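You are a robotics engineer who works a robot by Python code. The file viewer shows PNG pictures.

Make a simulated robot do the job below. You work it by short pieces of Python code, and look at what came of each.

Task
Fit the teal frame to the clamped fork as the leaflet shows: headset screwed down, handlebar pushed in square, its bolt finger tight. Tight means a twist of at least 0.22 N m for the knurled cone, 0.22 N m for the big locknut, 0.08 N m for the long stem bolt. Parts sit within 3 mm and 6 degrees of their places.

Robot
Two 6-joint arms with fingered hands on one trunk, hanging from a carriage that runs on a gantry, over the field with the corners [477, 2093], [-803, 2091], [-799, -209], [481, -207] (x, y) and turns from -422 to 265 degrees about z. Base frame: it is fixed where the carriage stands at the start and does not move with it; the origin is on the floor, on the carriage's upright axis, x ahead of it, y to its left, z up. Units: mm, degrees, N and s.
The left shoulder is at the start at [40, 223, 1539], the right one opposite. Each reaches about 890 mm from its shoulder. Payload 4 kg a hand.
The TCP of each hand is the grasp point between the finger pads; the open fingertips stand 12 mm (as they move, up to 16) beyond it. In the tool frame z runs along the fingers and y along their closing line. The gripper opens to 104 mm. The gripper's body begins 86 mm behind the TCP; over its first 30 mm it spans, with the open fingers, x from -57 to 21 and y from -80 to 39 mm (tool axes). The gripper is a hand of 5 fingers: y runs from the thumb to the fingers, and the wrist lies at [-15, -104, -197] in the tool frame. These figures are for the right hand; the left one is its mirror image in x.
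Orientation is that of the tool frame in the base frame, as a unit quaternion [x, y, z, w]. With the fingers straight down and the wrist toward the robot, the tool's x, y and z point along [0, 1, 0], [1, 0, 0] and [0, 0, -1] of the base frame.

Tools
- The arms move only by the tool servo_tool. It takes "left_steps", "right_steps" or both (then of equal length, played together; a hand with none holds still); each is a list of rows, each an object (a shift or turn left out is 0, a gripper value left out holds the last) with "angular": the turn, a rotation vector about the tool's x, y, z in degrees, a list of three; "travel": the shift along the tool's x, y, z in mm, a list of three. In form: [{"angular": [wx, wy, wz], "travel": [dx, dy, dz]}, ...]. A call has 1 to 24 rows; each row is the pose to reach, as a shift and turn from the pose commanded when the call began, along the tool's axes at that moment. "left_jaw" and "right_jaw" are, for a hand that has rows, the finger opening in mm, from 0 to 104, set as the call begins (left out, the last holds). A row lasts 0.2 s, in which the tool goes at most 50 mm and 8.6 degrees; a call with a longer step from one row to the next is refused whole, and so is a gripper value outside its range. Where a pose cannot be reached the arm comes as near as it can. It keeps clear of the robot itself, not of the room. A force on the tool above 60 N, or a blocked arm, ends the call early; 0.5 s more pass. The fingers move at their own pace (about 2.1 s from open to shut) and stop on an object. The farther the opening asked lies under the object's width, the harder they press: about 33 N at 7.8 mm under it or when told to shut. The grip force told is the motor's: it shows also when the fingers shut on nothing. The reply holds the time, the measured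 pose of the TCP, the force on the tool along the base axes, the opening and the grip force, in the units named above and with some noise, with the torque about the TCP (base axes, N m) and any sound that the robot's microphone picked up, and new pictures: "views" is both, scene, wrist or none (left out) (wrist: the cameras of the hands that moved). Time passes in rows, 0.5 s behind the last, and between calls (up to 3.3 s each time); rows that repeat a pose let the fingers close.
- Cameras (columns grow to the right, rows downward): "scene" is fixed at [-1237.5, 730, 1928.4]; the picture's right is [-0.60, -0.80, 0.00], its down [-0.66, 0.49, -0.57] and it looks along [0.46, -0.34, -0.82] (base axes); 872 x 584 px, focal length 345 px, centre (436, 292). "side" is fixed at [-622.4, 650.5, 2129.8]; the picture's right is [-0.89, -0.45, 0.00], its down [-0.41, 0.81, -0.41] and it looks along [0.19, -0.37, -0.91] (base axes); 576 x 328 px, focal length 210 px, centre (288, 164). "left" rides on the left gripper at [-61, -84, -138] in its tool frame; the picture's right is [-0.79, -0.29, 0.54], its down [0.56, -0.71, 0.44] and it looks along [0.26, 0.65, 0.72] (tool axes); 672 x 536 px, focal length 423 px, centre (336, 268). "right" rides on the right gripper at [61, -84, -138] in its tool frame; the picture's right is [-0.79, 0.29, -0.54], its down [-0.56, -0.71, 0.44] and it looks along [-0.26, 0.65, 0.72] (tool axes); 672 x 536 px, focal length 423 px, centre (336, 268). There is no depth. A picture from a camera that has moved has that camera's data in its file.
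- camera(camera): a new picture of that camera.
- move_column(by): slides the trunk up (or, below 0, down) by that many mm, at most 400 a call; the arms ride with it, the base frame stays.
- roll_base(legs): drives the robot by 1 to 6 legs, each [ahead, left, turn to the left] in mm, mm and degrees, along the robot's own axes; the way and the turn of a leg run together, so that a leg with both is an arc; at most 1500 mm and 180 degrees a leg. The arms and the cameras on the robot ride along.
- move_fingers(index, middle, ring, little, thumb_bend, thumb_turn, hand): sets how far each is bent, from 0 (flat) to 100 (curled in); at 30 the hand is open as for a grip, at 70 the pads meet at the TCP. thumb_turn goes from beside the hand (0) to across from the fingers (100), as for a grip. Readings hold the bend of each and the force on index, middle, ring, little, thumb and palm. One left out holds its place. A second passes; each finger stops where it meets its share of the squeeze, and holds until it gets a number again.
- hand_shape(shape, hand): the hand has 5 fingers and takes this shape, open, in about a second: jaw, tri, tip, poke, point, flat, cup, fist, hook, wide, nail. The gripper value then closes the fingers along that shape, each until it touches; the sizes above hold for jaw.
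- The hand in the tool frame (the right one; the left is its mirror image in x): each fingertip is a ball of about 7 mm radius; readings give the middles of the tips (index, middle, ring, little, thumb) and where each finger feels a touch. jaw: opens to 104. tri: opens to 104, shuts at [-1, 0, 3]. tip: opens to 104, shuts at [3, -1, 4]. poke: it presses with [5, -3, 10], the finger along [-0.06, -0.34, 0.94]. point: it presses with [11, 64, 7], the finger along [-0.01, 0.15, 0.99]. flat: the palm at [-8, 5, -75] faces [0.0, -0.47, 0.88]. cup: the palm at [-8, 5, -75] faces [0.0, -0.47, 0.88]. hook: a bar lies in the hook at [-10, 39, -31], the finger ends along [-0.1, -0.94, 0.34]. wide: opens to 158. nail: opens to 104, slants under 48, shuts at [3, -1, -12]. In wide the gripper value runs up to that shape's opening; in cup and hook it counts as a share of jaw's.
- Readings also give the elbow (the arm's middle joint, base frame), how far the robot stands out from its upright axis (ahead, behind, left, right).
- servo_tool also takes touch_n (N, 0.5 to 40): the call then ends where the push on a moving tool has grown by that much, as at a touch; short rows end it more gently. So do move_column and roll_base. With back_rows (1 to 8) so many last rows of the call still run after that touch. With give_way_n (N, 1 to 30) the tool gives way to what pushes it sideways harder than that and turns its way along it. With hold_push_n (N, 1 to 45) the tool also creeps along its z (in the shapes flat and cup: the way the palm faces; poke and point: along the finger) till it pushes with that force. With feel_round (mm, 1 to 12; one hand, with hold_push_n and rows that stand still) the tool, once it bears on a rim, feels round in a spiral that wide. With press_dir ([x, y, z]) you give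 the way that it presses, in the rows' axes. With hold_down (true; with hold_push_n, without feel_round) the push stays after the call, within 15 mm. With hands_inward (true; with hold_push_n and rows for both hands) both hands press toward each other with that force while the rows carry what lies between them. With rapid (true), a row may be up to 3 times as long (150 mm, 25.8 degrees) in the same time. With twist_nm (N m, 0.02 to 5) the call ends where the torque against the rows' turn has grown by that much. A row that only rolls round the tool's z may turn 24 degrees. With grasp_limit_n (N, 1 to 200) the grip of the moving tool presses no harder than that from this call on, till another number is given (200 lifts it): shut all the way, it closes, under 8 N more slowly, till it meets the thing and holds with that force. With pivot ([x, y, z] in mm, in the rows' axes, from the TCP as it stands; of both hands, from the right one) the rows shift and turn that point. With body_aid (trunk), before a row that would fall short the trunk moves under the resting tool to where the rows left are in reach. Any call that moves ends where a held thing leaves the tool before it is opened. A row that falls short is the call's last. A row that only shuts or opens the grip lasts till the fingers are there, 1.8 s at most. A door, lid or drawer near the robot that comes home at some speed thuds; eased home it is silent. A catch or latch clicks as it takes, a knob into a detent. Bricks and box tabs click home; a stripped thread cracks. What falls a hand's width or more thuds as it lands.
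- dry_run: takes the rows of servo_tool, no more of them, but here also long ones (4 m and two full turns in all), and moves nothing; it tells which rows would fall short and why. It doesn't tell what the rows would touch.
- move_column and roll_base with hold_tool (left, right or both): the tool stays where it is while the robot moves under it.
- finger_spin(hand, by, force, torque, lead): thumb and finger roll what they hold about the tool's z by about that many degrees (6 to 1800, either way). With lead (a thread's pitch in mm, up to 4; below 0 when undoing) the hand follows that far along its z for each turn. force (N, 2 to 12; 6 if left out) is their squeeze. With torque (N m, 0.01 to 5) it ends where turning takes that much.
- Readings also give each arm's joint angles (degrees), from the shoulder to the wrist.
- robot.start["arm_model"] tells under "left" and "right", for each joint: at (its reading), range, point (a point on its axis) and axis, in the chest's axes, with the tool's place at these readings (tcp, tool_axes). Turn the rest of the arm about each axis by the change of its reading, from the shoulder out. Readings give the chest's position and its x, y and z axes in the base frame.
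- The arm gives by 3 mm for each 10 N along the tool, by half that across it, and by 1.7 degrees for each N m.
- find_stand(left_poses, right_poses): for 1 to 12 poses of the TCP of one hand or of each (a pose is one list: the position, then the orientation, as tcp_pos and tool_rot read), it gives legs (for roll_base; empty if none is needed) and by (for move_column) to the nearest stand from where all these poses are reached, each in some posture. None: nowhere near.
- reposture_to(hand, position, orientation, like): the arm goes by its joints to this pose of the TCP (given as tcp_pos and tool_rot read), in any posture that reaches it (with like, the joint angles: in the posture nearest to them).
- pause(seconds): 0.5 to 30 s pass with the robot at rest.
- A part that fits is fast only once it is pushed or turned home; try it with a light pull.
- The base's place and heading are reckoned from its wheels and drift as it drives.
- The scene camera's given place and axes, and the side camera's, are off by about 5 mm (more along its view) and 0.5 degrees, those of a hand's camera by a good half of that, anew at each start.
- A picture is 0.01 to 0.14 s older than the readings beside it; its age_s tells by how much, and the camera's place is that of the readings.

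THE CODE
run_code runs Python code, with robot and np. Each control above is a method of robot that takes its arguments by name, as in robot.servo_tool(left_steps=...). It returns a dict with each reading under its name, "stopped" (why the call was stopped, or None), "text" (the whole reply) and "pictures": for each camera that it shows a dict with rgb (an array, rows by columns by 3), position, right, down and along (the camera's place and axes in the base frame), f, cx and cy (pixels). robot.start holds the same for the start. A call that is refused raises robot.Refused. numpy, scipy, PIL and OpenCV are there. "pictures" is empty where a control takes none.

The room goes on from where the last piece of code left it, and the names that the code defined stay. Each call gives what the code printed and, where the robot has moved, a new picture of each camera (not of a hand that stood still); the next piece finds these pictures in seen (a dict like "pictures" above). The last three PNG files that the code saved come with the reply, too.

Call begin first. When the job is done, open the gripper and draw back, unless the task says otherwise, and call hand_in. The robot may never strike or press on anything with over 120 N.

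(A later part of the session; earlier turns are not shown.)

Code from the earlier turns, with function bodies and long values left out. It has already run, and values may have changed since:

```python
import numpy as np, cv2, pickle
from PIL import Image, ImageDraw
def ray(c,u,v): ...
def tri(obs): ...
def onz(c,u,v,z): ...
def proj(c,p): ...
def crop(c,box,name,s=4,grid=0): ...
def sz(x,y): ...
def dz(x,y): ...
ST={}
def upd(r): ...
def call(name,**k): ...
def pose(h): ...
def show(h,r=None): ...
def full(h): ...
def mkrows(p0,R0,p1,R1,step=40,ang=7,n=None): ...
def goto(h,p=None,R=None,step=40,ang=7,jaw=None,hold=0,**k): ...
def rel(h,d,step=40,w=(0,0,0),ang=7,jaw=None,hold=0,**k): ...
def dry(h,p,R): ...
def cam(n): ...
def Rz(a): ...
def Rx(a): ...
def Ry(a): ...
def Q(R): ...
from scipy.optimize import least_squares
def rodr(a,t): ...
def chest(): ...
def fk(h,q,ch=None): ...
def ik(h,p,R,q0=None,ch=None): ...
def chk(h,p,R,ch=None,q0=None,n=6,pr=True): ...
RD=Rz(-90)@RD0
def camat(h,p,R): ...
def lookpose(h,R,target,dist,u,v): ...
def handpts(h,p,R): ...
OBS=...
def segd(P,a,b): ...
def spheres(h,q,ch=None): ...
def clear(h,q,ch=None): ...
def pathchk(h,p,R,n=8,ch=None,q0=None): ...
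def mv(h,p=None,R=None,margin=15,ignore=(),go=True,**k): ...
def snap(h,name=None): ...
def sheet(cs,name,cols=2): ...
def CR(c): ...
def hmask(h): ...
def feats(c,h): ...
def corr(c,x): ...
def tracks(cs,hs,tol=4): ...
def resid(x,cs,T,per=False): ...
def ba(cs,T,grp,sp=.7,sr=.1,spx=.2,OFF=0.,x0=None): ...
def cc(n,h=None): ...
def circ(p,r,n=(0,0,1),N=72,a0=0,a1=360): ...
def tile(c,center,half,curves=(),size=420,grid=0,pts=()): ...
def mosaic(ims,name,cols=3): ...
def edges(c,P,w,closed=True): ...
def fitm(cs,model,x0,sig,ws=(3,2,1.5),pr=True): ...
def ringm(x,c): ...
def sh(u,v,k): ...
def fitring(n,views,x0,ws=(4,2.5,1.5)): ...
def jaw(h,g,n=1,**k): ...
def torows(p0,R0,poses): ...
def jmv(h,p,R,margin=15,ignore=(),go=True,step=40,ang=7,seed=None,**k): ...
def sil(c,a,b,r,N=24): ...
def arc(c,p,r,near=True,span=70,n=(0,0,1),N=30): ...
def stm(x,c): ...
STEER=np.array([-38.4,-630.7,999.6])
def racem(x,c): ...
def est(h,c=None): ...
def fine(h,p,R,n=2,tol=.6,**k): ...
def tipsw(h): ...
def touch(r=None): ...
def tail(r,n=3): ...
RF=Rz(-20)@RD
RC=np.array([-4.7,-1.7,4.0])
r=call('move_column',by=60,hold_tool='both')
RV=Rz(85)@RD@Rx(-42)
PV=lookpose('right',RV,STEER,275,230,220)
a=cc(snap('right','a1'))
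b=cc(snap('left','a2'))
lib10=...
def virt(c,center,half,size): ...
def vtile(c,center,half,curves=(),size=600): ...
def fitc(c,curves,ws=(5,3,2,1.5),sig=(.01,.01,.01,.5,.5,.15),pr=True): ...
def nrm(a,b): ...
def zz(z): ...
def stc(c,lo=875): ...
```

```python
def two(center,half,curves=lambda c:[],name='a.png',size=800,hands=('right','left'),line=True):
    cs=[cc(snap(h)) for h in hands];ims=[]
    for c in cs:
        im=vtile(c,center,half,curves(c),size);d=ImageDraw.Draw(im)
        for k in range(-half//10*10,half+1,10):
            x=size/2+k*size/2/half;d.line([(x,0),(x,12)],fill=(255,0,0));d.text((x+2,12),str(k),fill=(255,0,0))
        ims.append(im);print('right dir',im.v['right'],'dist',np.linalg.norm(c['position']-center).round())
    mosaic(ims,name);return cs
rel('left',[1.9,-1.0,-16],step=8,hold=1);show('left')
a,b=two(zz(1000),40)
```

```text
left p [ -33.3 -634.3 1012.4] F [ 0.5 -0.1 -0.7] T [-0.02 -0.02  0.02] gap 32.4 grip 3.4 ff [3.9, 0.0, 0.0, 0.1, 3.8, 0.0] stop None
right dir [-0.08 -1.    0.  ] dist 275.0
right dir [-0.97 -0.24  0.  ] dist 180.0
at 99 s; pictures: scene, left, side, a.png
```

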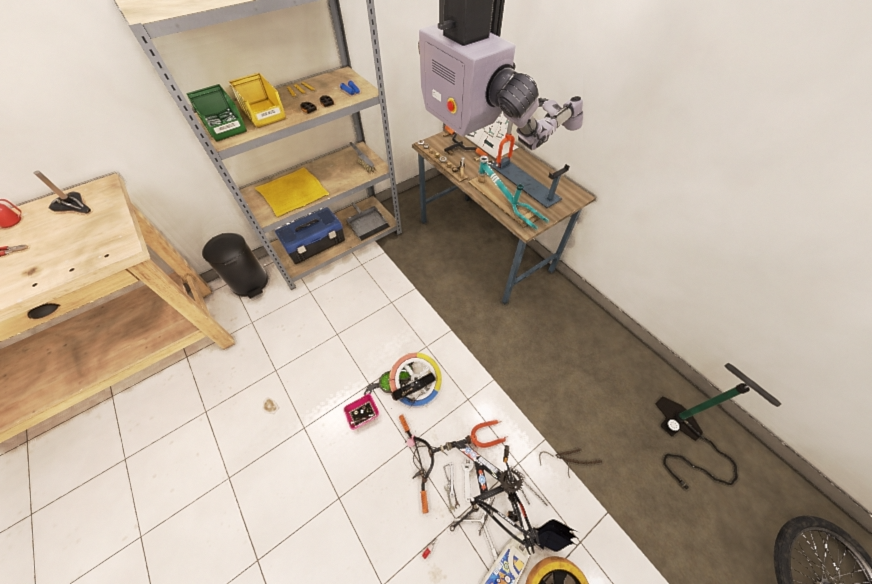

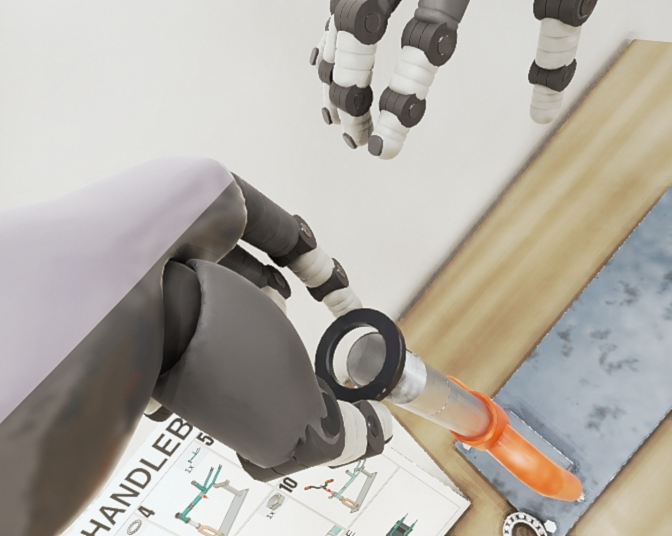

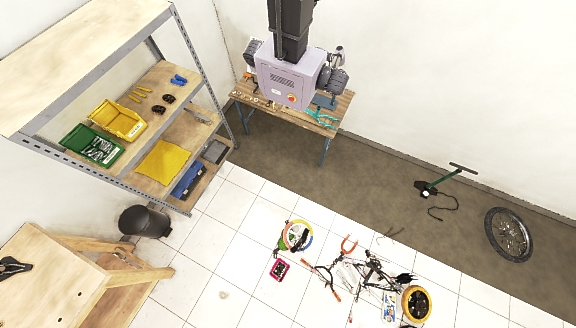

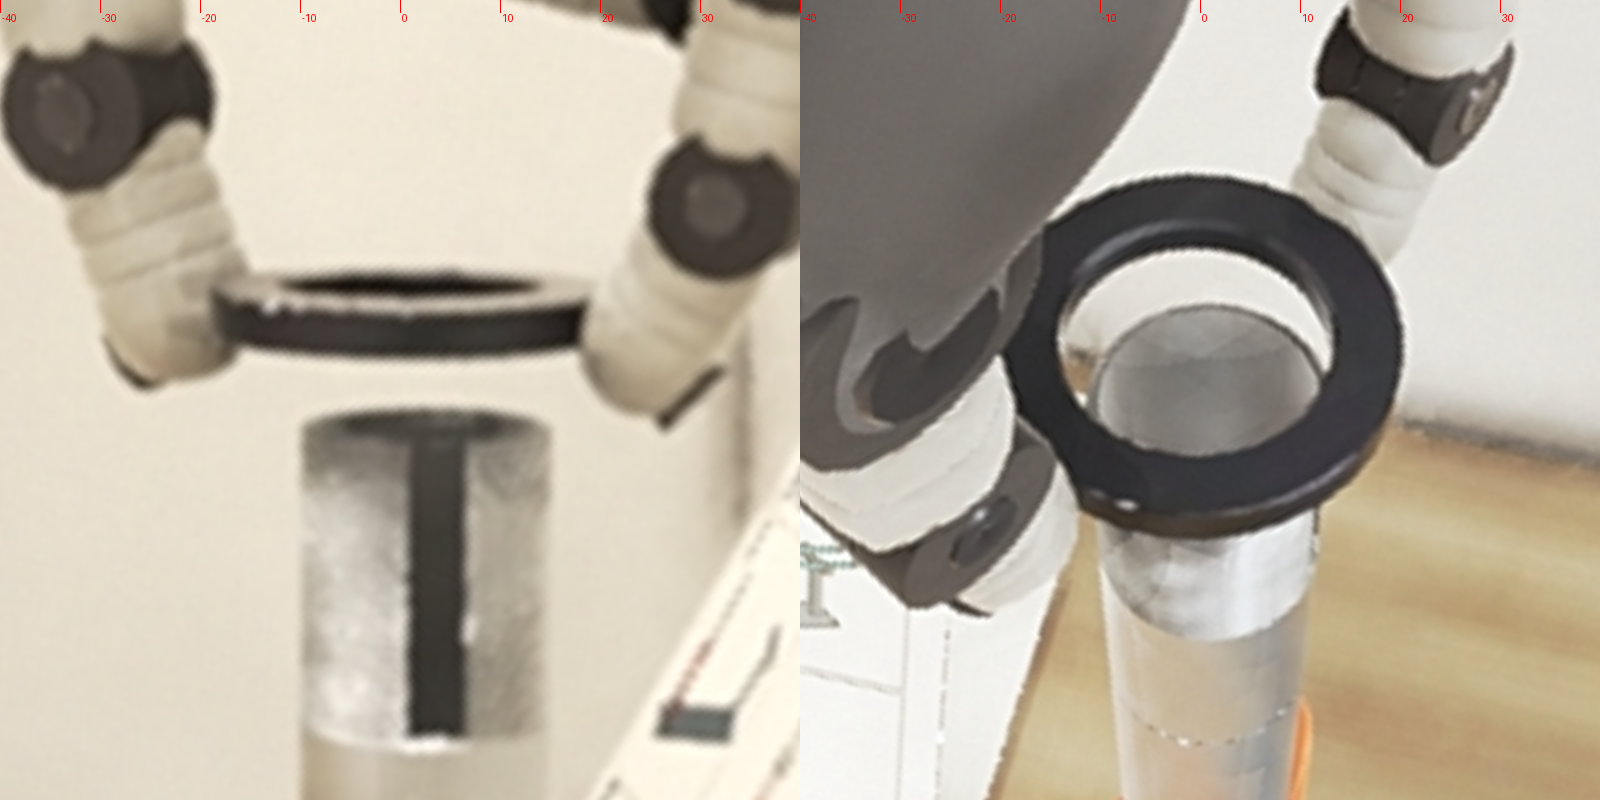

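```python
rel('left',[-.75,-1.55,-4],step=8,hold=1);show('left')
a,b=two(zz(1000),40)
```

```text
left p [ -33.8 -636.6 1008.6] F [-0.3  0.5 -0.2] T [0.   0.01 0.03] gap 32.5 grip 4.1 ff [3.8, 0.1, 0.1, 0.0, 3.8, 0.1] stop None
right dir [-0.08 -1.    0.  ] dist 275.0
right dir [-0.97 -0.24  0.  ] dist 175.0
at 100 s; pictures: scene, left, side, a.png
```

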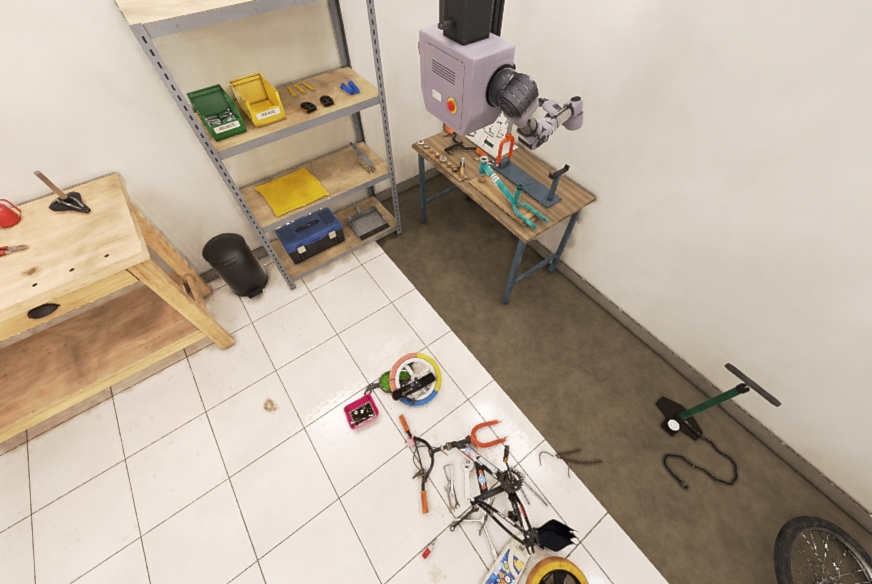

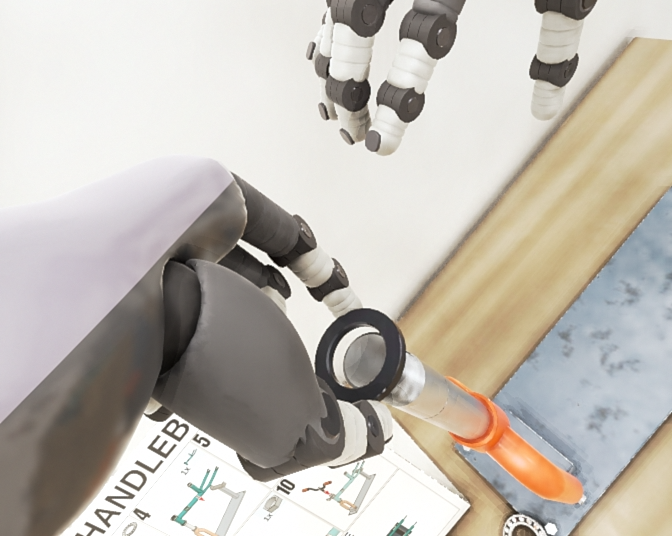

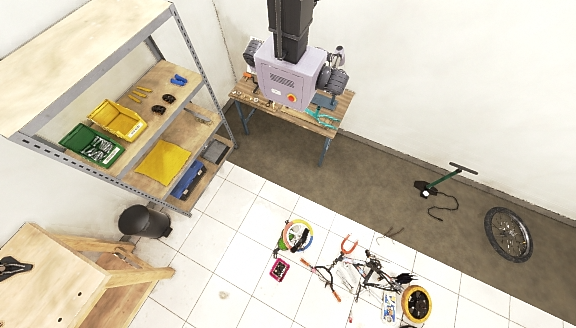

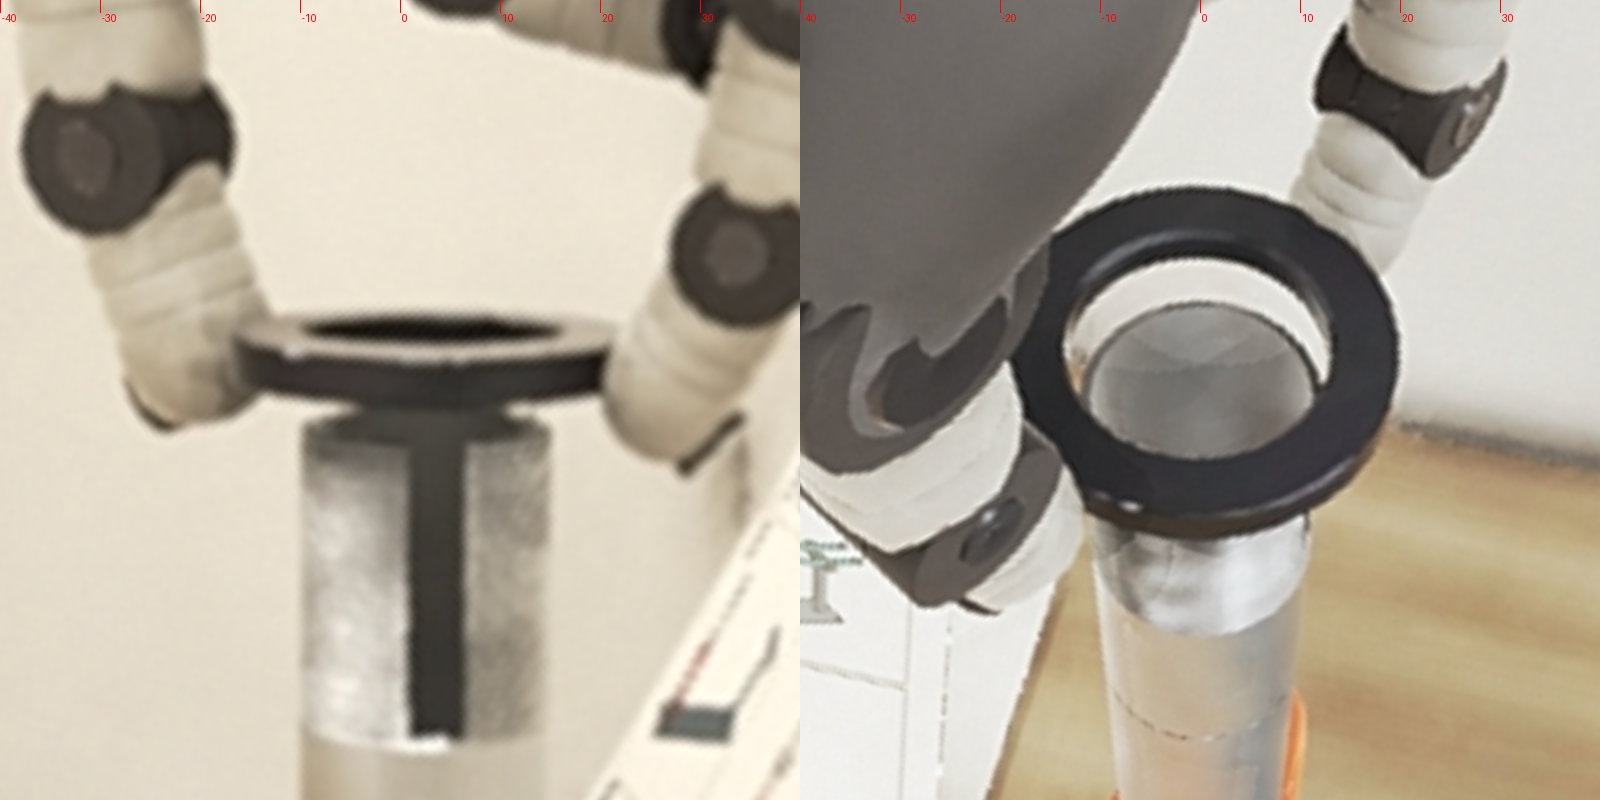

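```python
r=rel('left',[-.3,.35,-18],step=2,touch_n=2.5);show('left');print(tail(r))
a,b=two(zz(1000),60)
```

```text
left p [ -33.9 -637.9  991.4] F [0.6 2.4 0.4] T [0.05 0.01 0.01] gap 32.9 grip 3.5 ff [3.0, 0.0, 0.1, 0.0, 4.8, 0.0] stop None
['left_touch: [[-7.3, 17.2, 4.3], -, -, -, [-1.0, -22.4, 3.0]]', "left joints allow a turn about the tool's z of: [70.0, -20.0]"]
right dir [-0.08 -1.    0.  ] dist 275.0
right dir [-0.97 -0.26  0.  ] dist 161.0
at 102 s; pictures: scene, left, side, a.png
```

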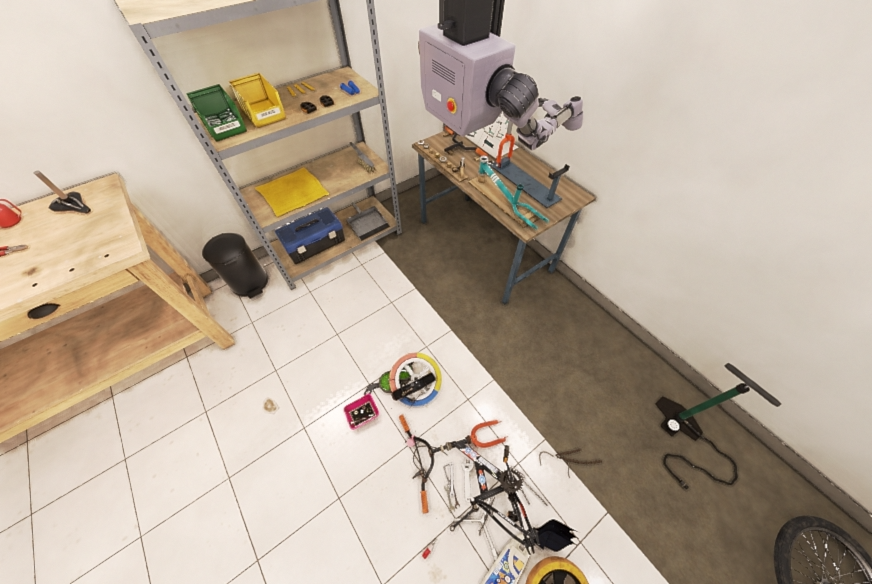

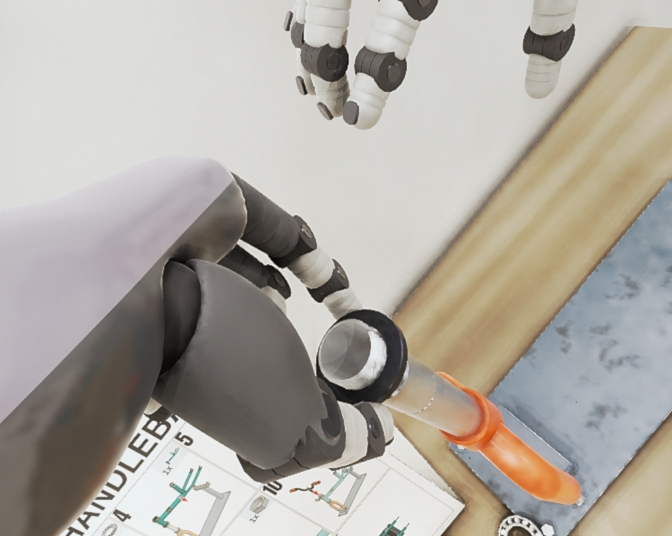

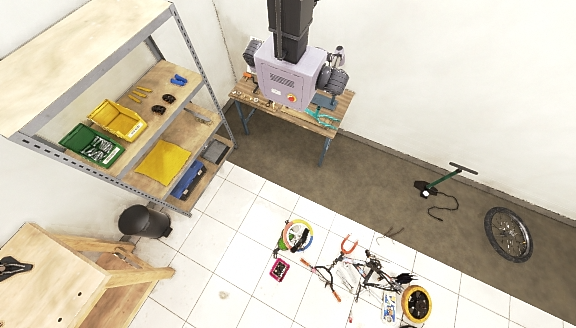

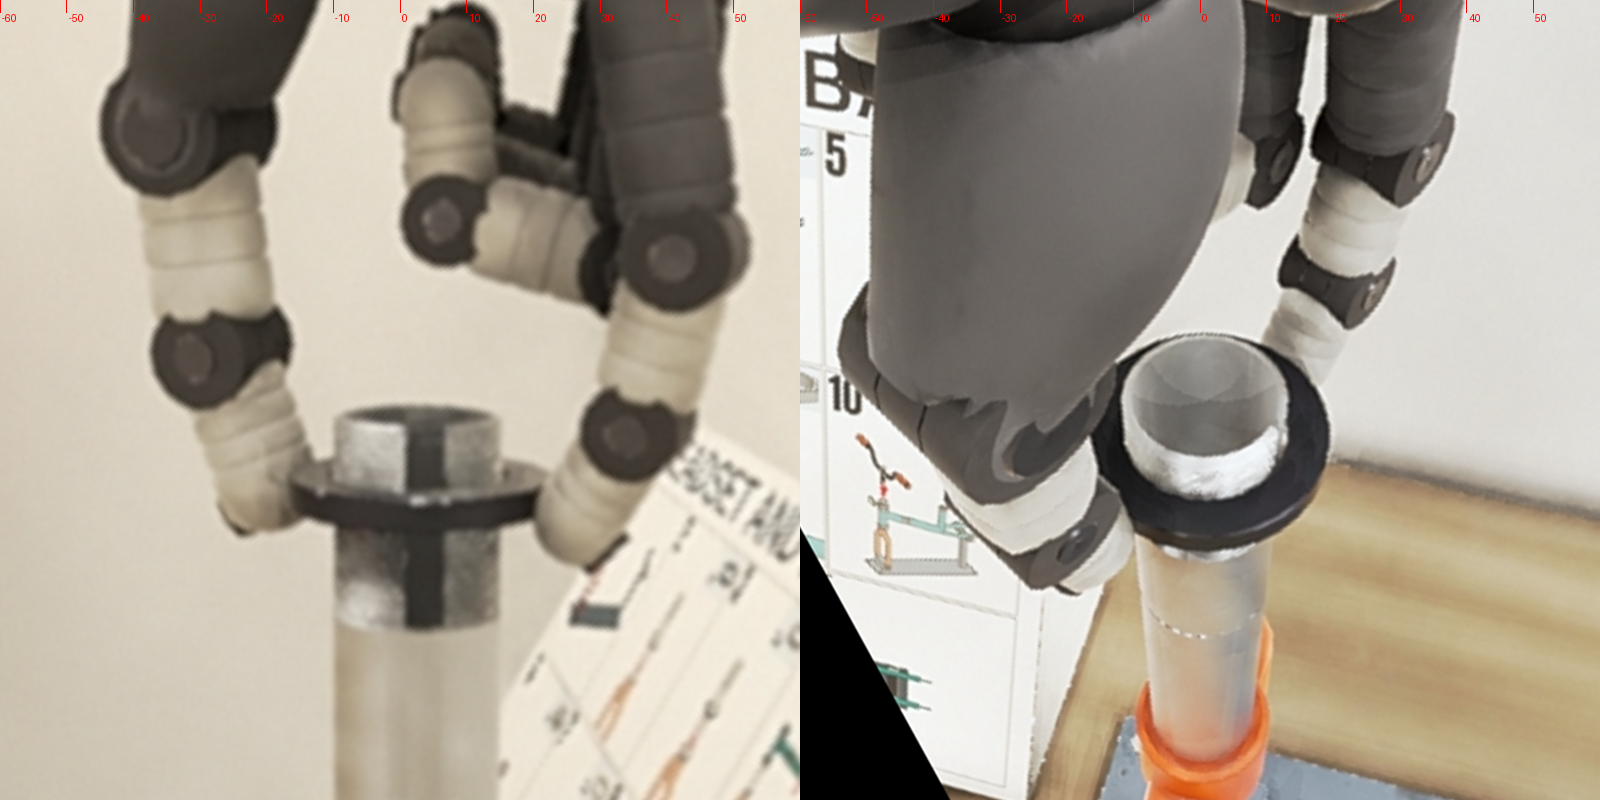

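```python
lib11=r'''
def piv(h,pt,axis,deg,d=(0,0,0),n=None,hold=2,ang=3,step=5,**k):
    p0,R0=pose(h);c=p0+R0@np.array(pt,float);axis=np.array(axis,float)/np.linalg.norm(axis);d=np.array(d,float)
    n=n or max(1,int(np.ceil(abs(deg)/ang)),int(np.ceil(np.linalg.norm(d)/step)));poses=[]
    for i in range(1,n+1):
        R=rodr(axis,deg*i/n)@R0;poses.append((c+d*i/n-R@np.array(pt,float),R))
    k[h+'_steps']=torows(p0,R0,poses+[poses[-1]]*hold);r=call('servo_tool',**k)
    if r['stopped']: print('STOP',r['stopped'][:110])
    return r
def F(h): return np.array(ST[h+'_ft_force'])
def TQ(h): return np.array(ST[h+'_wrist_torque'])
def ease(h,g=.35,dead=.7,mx=1.5):
    f=F(h).copy();f[2]=0;n=np.linalg.norm(f)
    return f/n*min(mx,g*n) if n>dead else np.zeros(3)
def ptw(h,pt):
    p,R=pose(h);return p+R@np.array(pt,float)
'''
open('lib11.py','w').write(lib11);exec(lib11)
U=np.array([-6.3,39.6,0]);u=pose('left')[1]@U;u[2]=0
piv('left',RC,u,0,ease('left')+[0,0,-4]);print(ptw('left',RC),F('left'),ST['left_finger forces'])
for i in range(5):
    r=piv('left',RC,u,-6,ease('left'),touch_n=6);print(ptw('left',RC),F('left'),ST['left_finger forces'])
    if r['stopped']:break
a,b=two(zz(985),60)
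```

```text
[ -38.13 -634.15  983.53] [0.4 1.2 0. ] [3.4, 0.1, 0.0, 0.0, 4.3, 0.1]
[ -37.88 -632.98  982.65] [ 0.4  0.4 -0.1] [4.0, 0.0, 0.0, 0.0, 3.8, 0.0]
[ -37.36 -632.03  982.82] [-0.4 -0.7 -0.4] [5.3, 0.0, 0.0, 0.0, 5.0, 0.0]
[ -37.51 -632.62  983.72] [-1.1  0.4  0.1] [4.4, 0.0, 0.0, 0.1, 4.6, 0.0]
[ -37.59 -632.8   983.17] [0.1 0.  0.1] [5.1, 0.1, 0.0, 0.0, 5.1, 0.0]
[ -38.4  -633.12  981.9 ] [ 1.4 -0.6 -0.4] [5.9, 0.0, 0.0, 0.0, 6.4, 0.0]
right dir [-0.08 -1.    0.  ] dist 277.0
right dir [-0.78  0.62  0.  ] dist 169.0
at 110 s; pictures: scene, left, side, a.png
```

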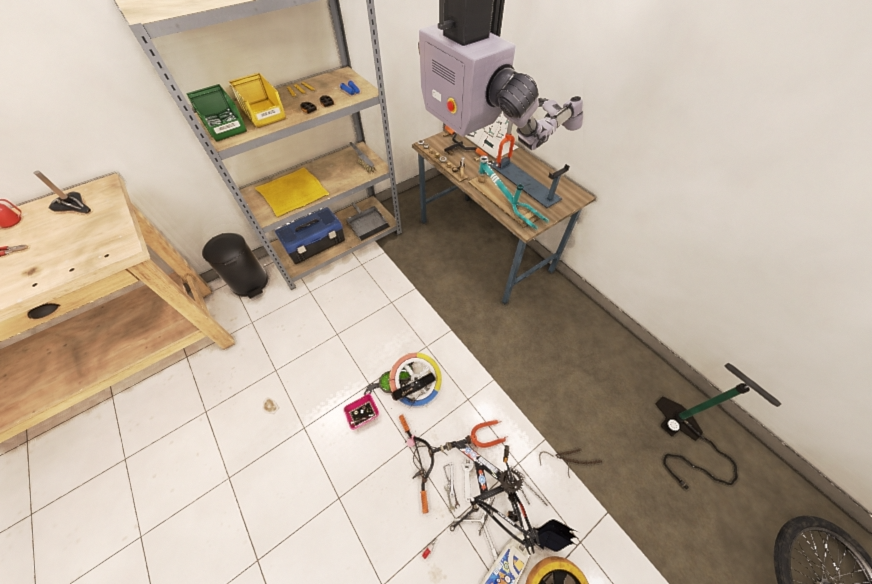

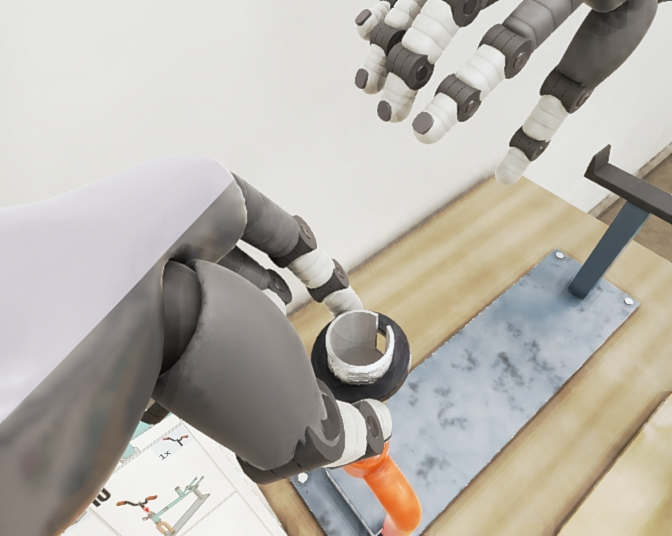

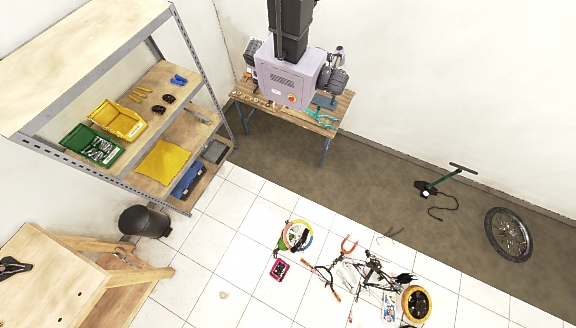

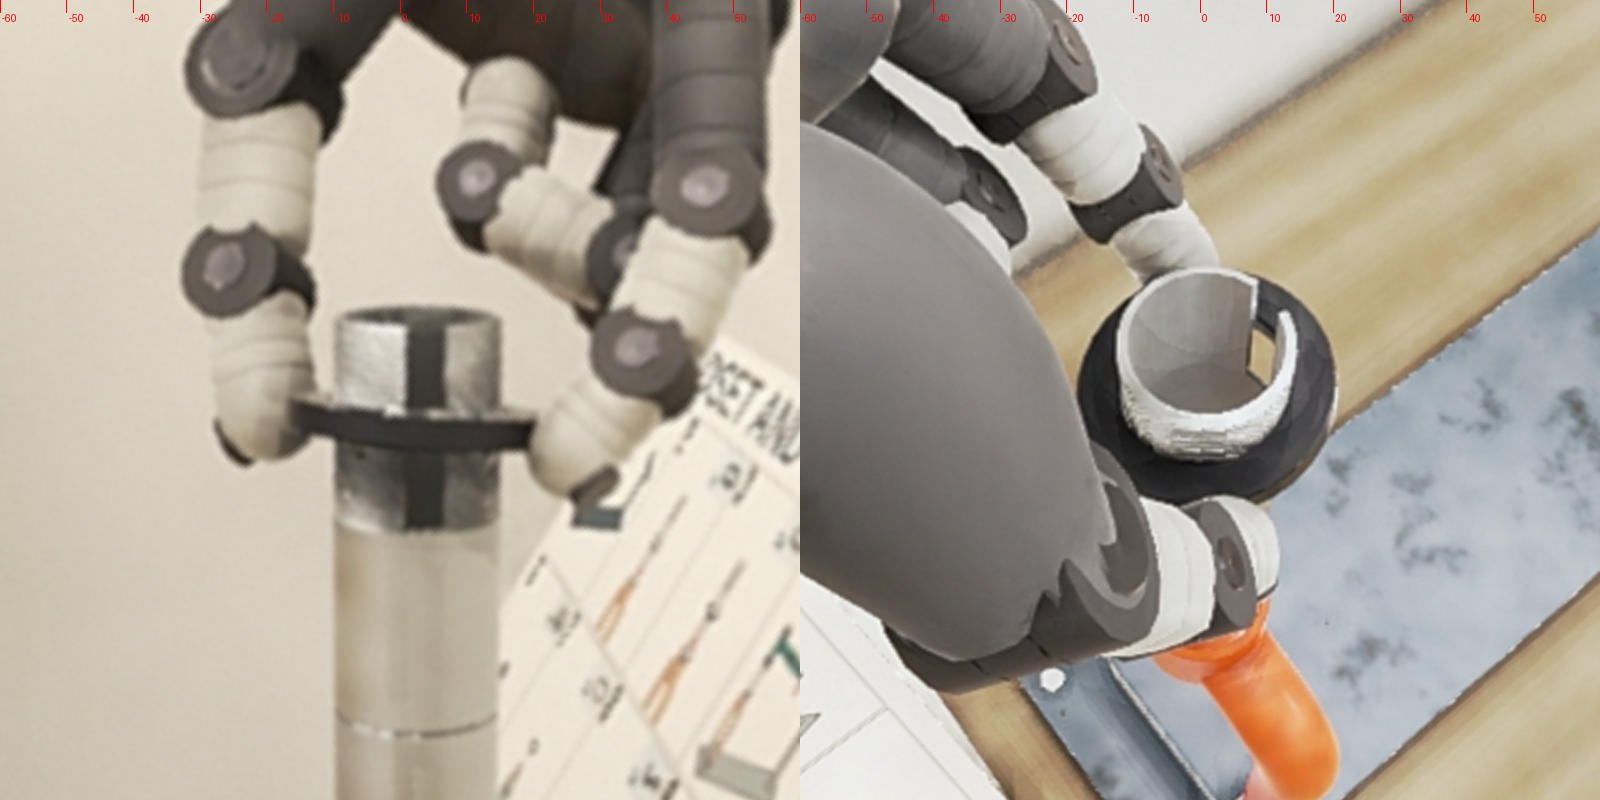

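```python
r=piv('left',RC,u,-6,ease('left'),touch_n=6);print(ptw('left',RC),F('left'),ST['left_finger forces'])
r=piv('left',RC,u,7,ease('left'),touch_n=6);print(ptw('left',RC),F('left'),ST['left_finger forces'])
for i in range(4):
    r=piv('left',RC,u,0,ease('left')+[0,0,-12],step=4,touch_n=4);print(ptw('left',RC),F('left'),ST['left_finger forces'],ST['left_finger_gap'])
    if r['stopped']:break
a,b=two(zz(960),70)
```

```text
[ -38.16 -633.39  982.17] [-1.1  0.6  0.4] [7.5, 0.0, 0.1, 0.0, 7.8, 0.1]
[ -38.99 -632.54  982.72] [-0.6  0.5  0.2] [7.4, 0.0, 0.1, 0.0, 7.6, 0.1]
[ -39.19 -631.94  971.72] [ 0.  -0.7  0.1] [7.4, 0.0, 0.0, 0.0, 7.6, 0.0] 32.7
[ -38.79 -633.24  959.02] [-1.4  0.6 -0.7] [7.8, 0.0, 0.1, 0.1, 7.4, 0.1] 32.7
[ -38.39 -633.14  947.32] [ 0.6 -0.1 -1.2] [7.6, 0.0, 0.1, 0.0, 7.6, 0.1] 32.7
[ -37.89 -633.24  934.02] [0.4 0.5 0.5] [7.4, 0.1, 0.0, 0.0, 8.1, 0.0] 32.5
right dir [-0.08 -1.    0.  ] dist 283.0
right dir [-0.79  0.61  0.  ] dist 149.0
at 117 s; pictures: scene, left, side, a.png
```

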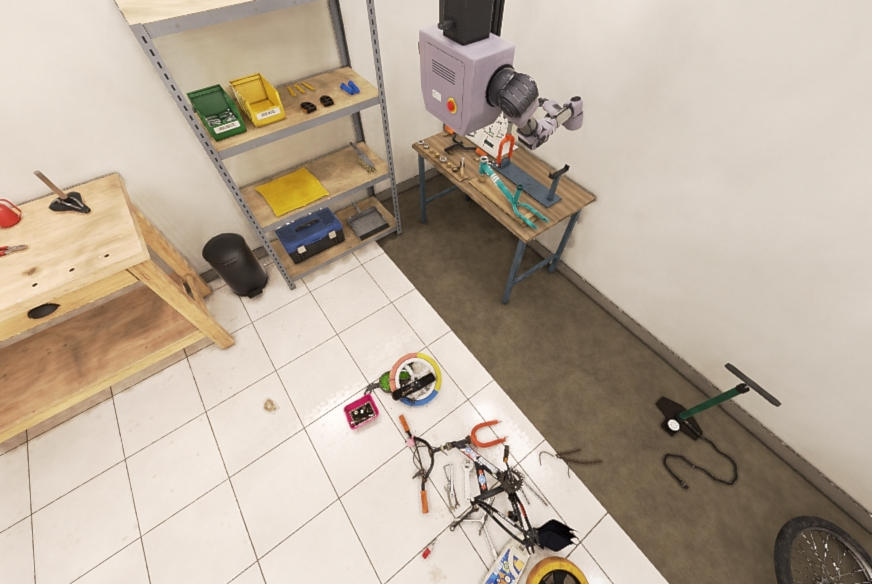

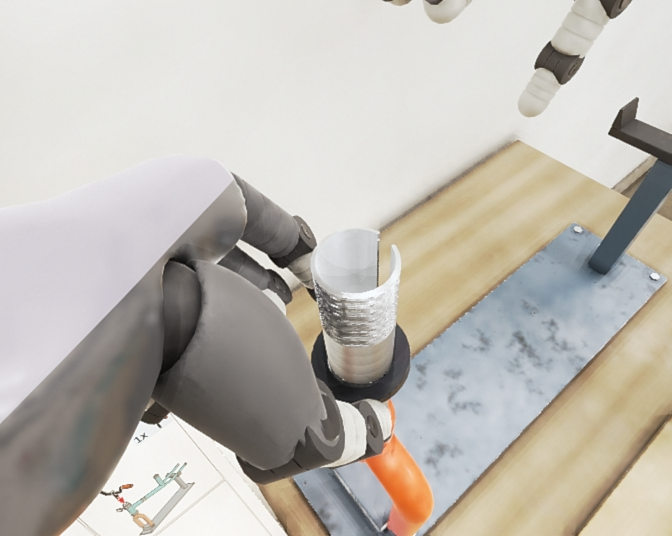

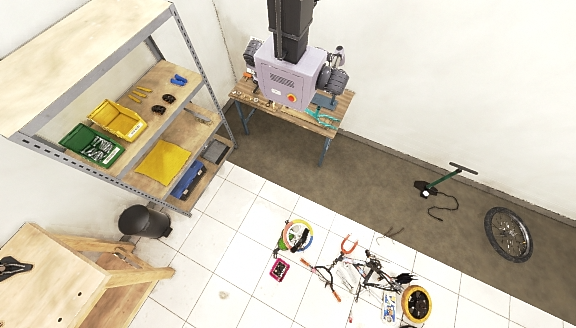

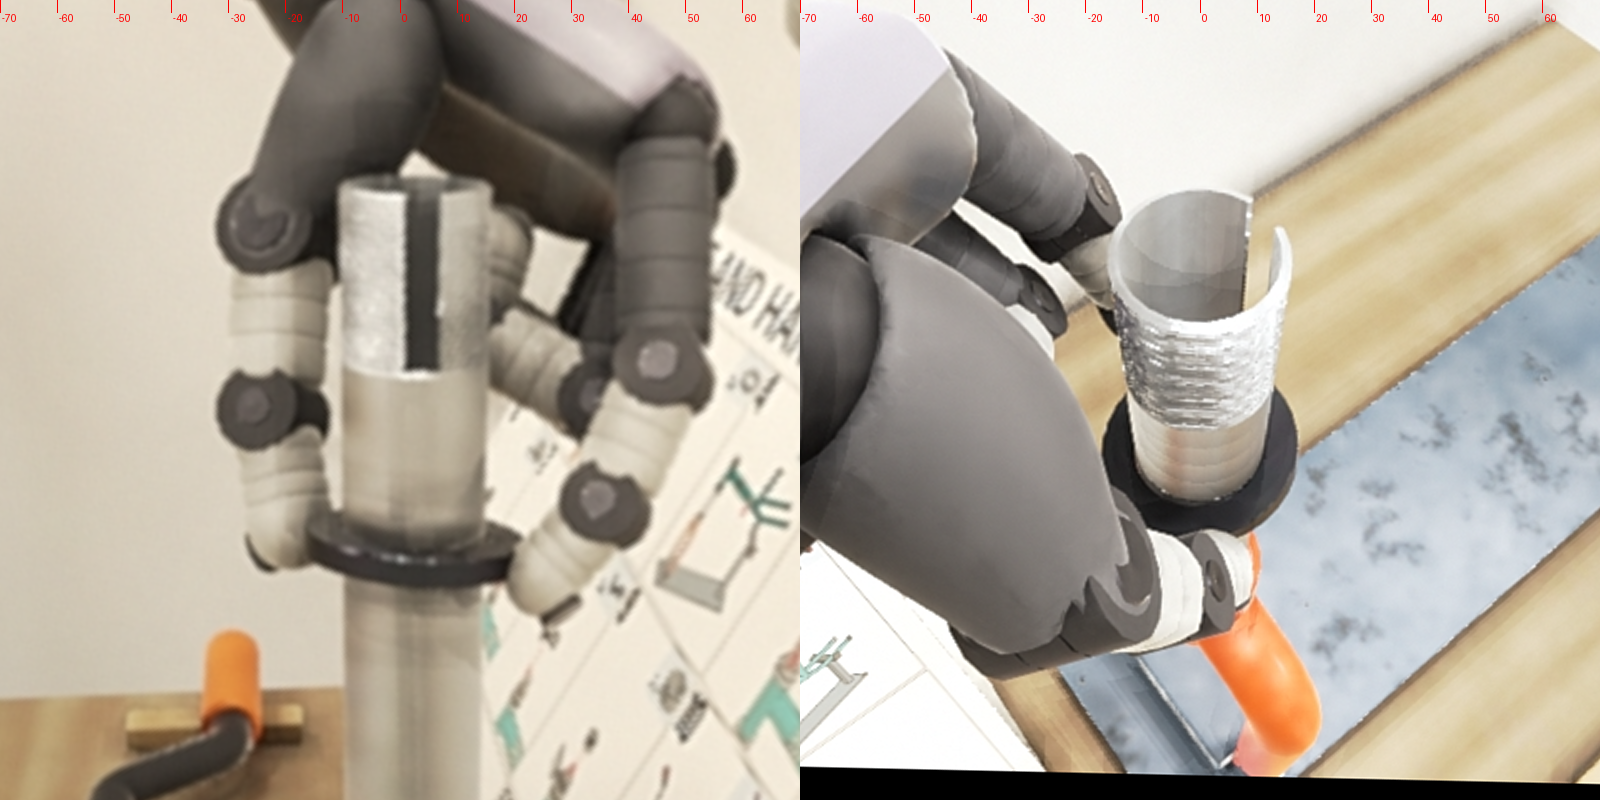

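```python
for i in range(5):
    r=piv('left',RC,u,0,ease('left')+[0,0,-12],step=4,touch_n=4);print(ptw('left',RC),F('left'),ST['left_finger forces'],ST['left_finger_gap'])
    if r['stopped']:break
if not r['stopped']:
    r=piv('left',RC,u,0,ease('left')+[0,0,-12],step=1.5,touch_n=3);print(ptw('left',RC),F('left'),ST['left_finger forces'],ST['left_finger_gap'],tail(r))
a,b=two(zz(875),50)
```

```text
[ -39.89 -632.94  921.62] [ 1.  -1.2 -0.2] [8.2, 0.0, 0.0, 0.0, 8.1, 0.0] 32.2
[ -37.49 -633.94  911.02] [ 0.1  0.3 -0.2] [8.1, 0.0, 0.0, 0.0, 8.1, 0.0] 32.2
[ -38.39 -632.13  898.34] [-0.4  0.4 -0.4] [8.1, 0.0, 0.1, 0.1, 8.2, 0.0] 32.2
[ -37.99 -632.93  886.44] [0.  0.5 0.5] [7.9, 0.0, 0.0, 0.0, 8.1, 0.0] 32.2
[ -38.59 -633.43  873.54] [0.8 1.6 0.2] [6.9, 0.1, 0.1, 0.0, 8.1, 0.0] 32.1
[ -37.9  -632.95  863.12] [ 1.  -0.2  2.3] [4.6, 0.0, 0.0, 0.0, 4.6, 0.0] 30.9 ['left_touch: [[-8.7, 14.5, 4.7], -, -, -, [-0.3, -19.4, 2.3]]', "left joints allow a turn about the tool's z of: [40.0, -100.0]"]
right dir [-0.08 -1.    0.  ] dist 318.0
right dir [-0.8  0.6  0. ] dist 162.0
at 126 s; pictures: scene, left, side, a.png
```

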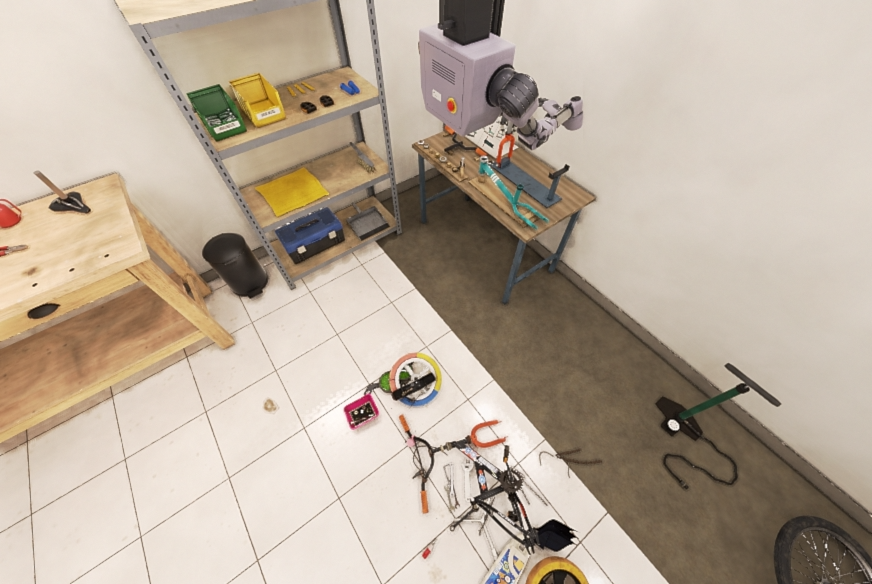

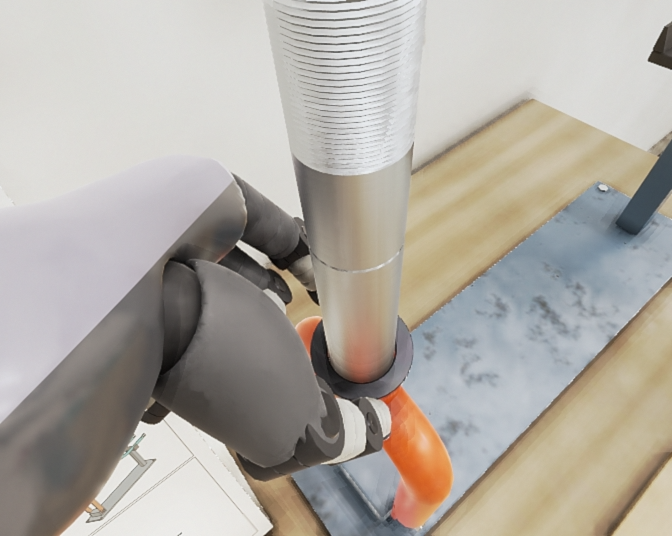

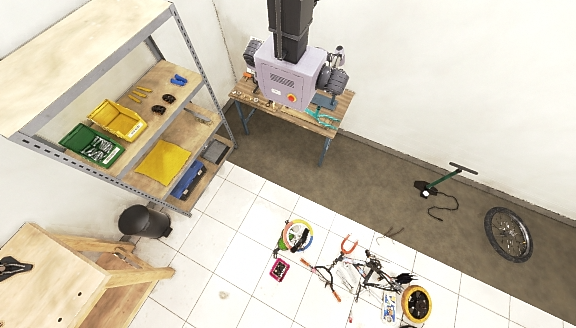

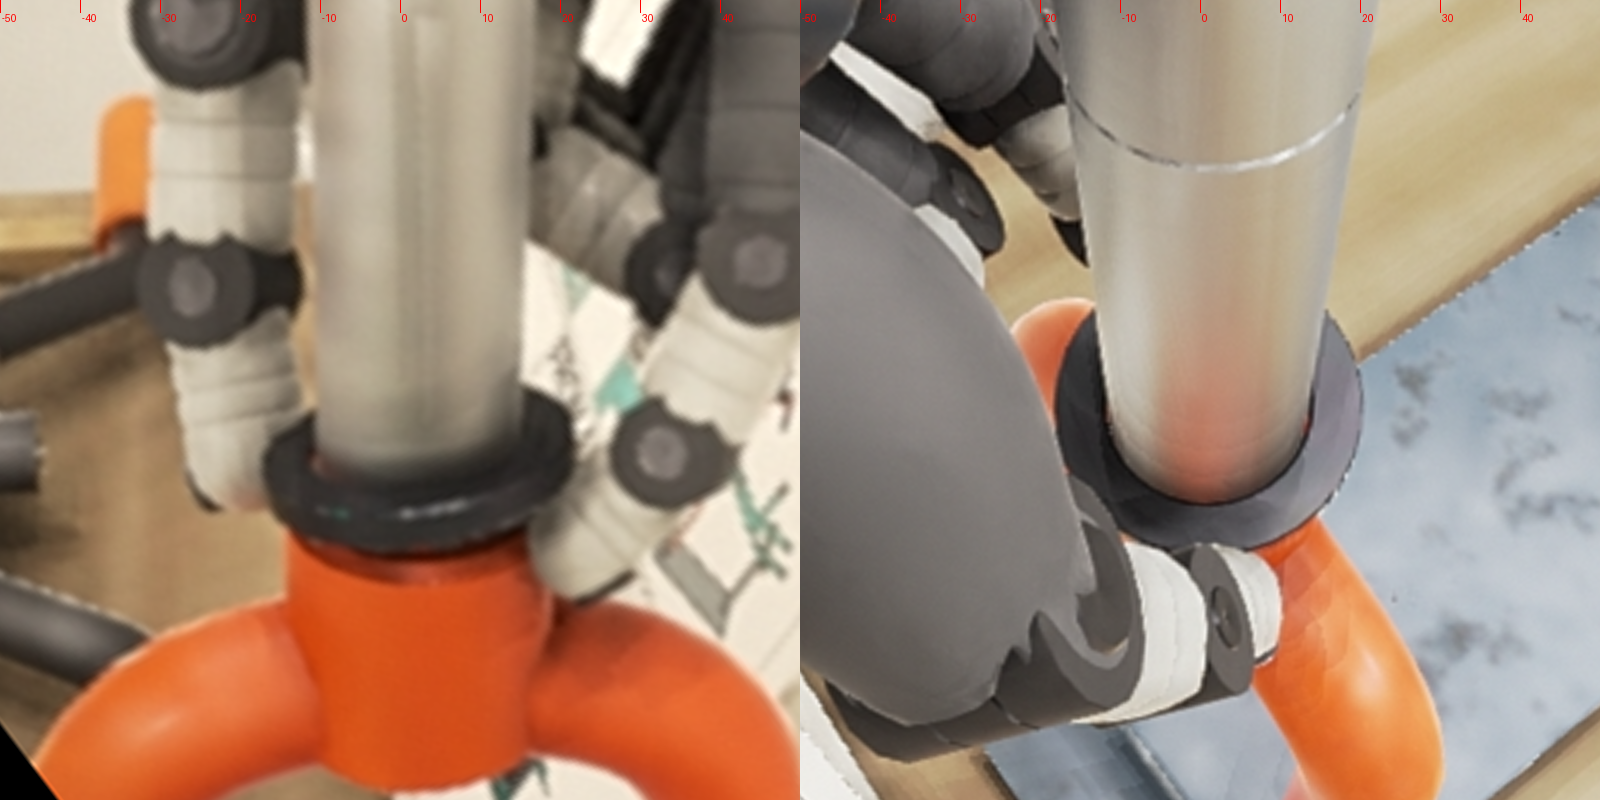

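```python
r=rel('left',[0,0,2],jaw=58,hold=4);show('left');print(tail(r))
R=pose('left')[1];out=R[:,0].copy();out[2]=0;out/=np.linalg.norm(out)
r=rel('left',out*45+[0,0,25],step=12,touch_n=5);show('left')
a,b=two(zz(875),50)
```

```text
left p [ -33.3 -637.1  866.2] F [ 0.3 -0.1  0.6] T [-0.03 -0.02  0.  ] gap 58.7 grip 0.0 ff [0.0, 0.0, 0.0, 0.1, 0.0, 0.1] stop None
["left joints allow a turn about the tool's z of: [40.0, -100.0]"]
left p [   7.1 -650.9  889.9] F [ 0.4  0.1 -0.2] T [-0.02  0.   -0.01] gap 59.7 grip 0.0 ff [0.0, 0.0, 0.1, 0.1, 0.0, 0.0] stop None
right dir [-0.08 -1.    0.  ] dist 318.0
right dir [-0.44  0.9   0.  ] dist 197.0
at 130 s; pictures: scene, left, side, a.png
```

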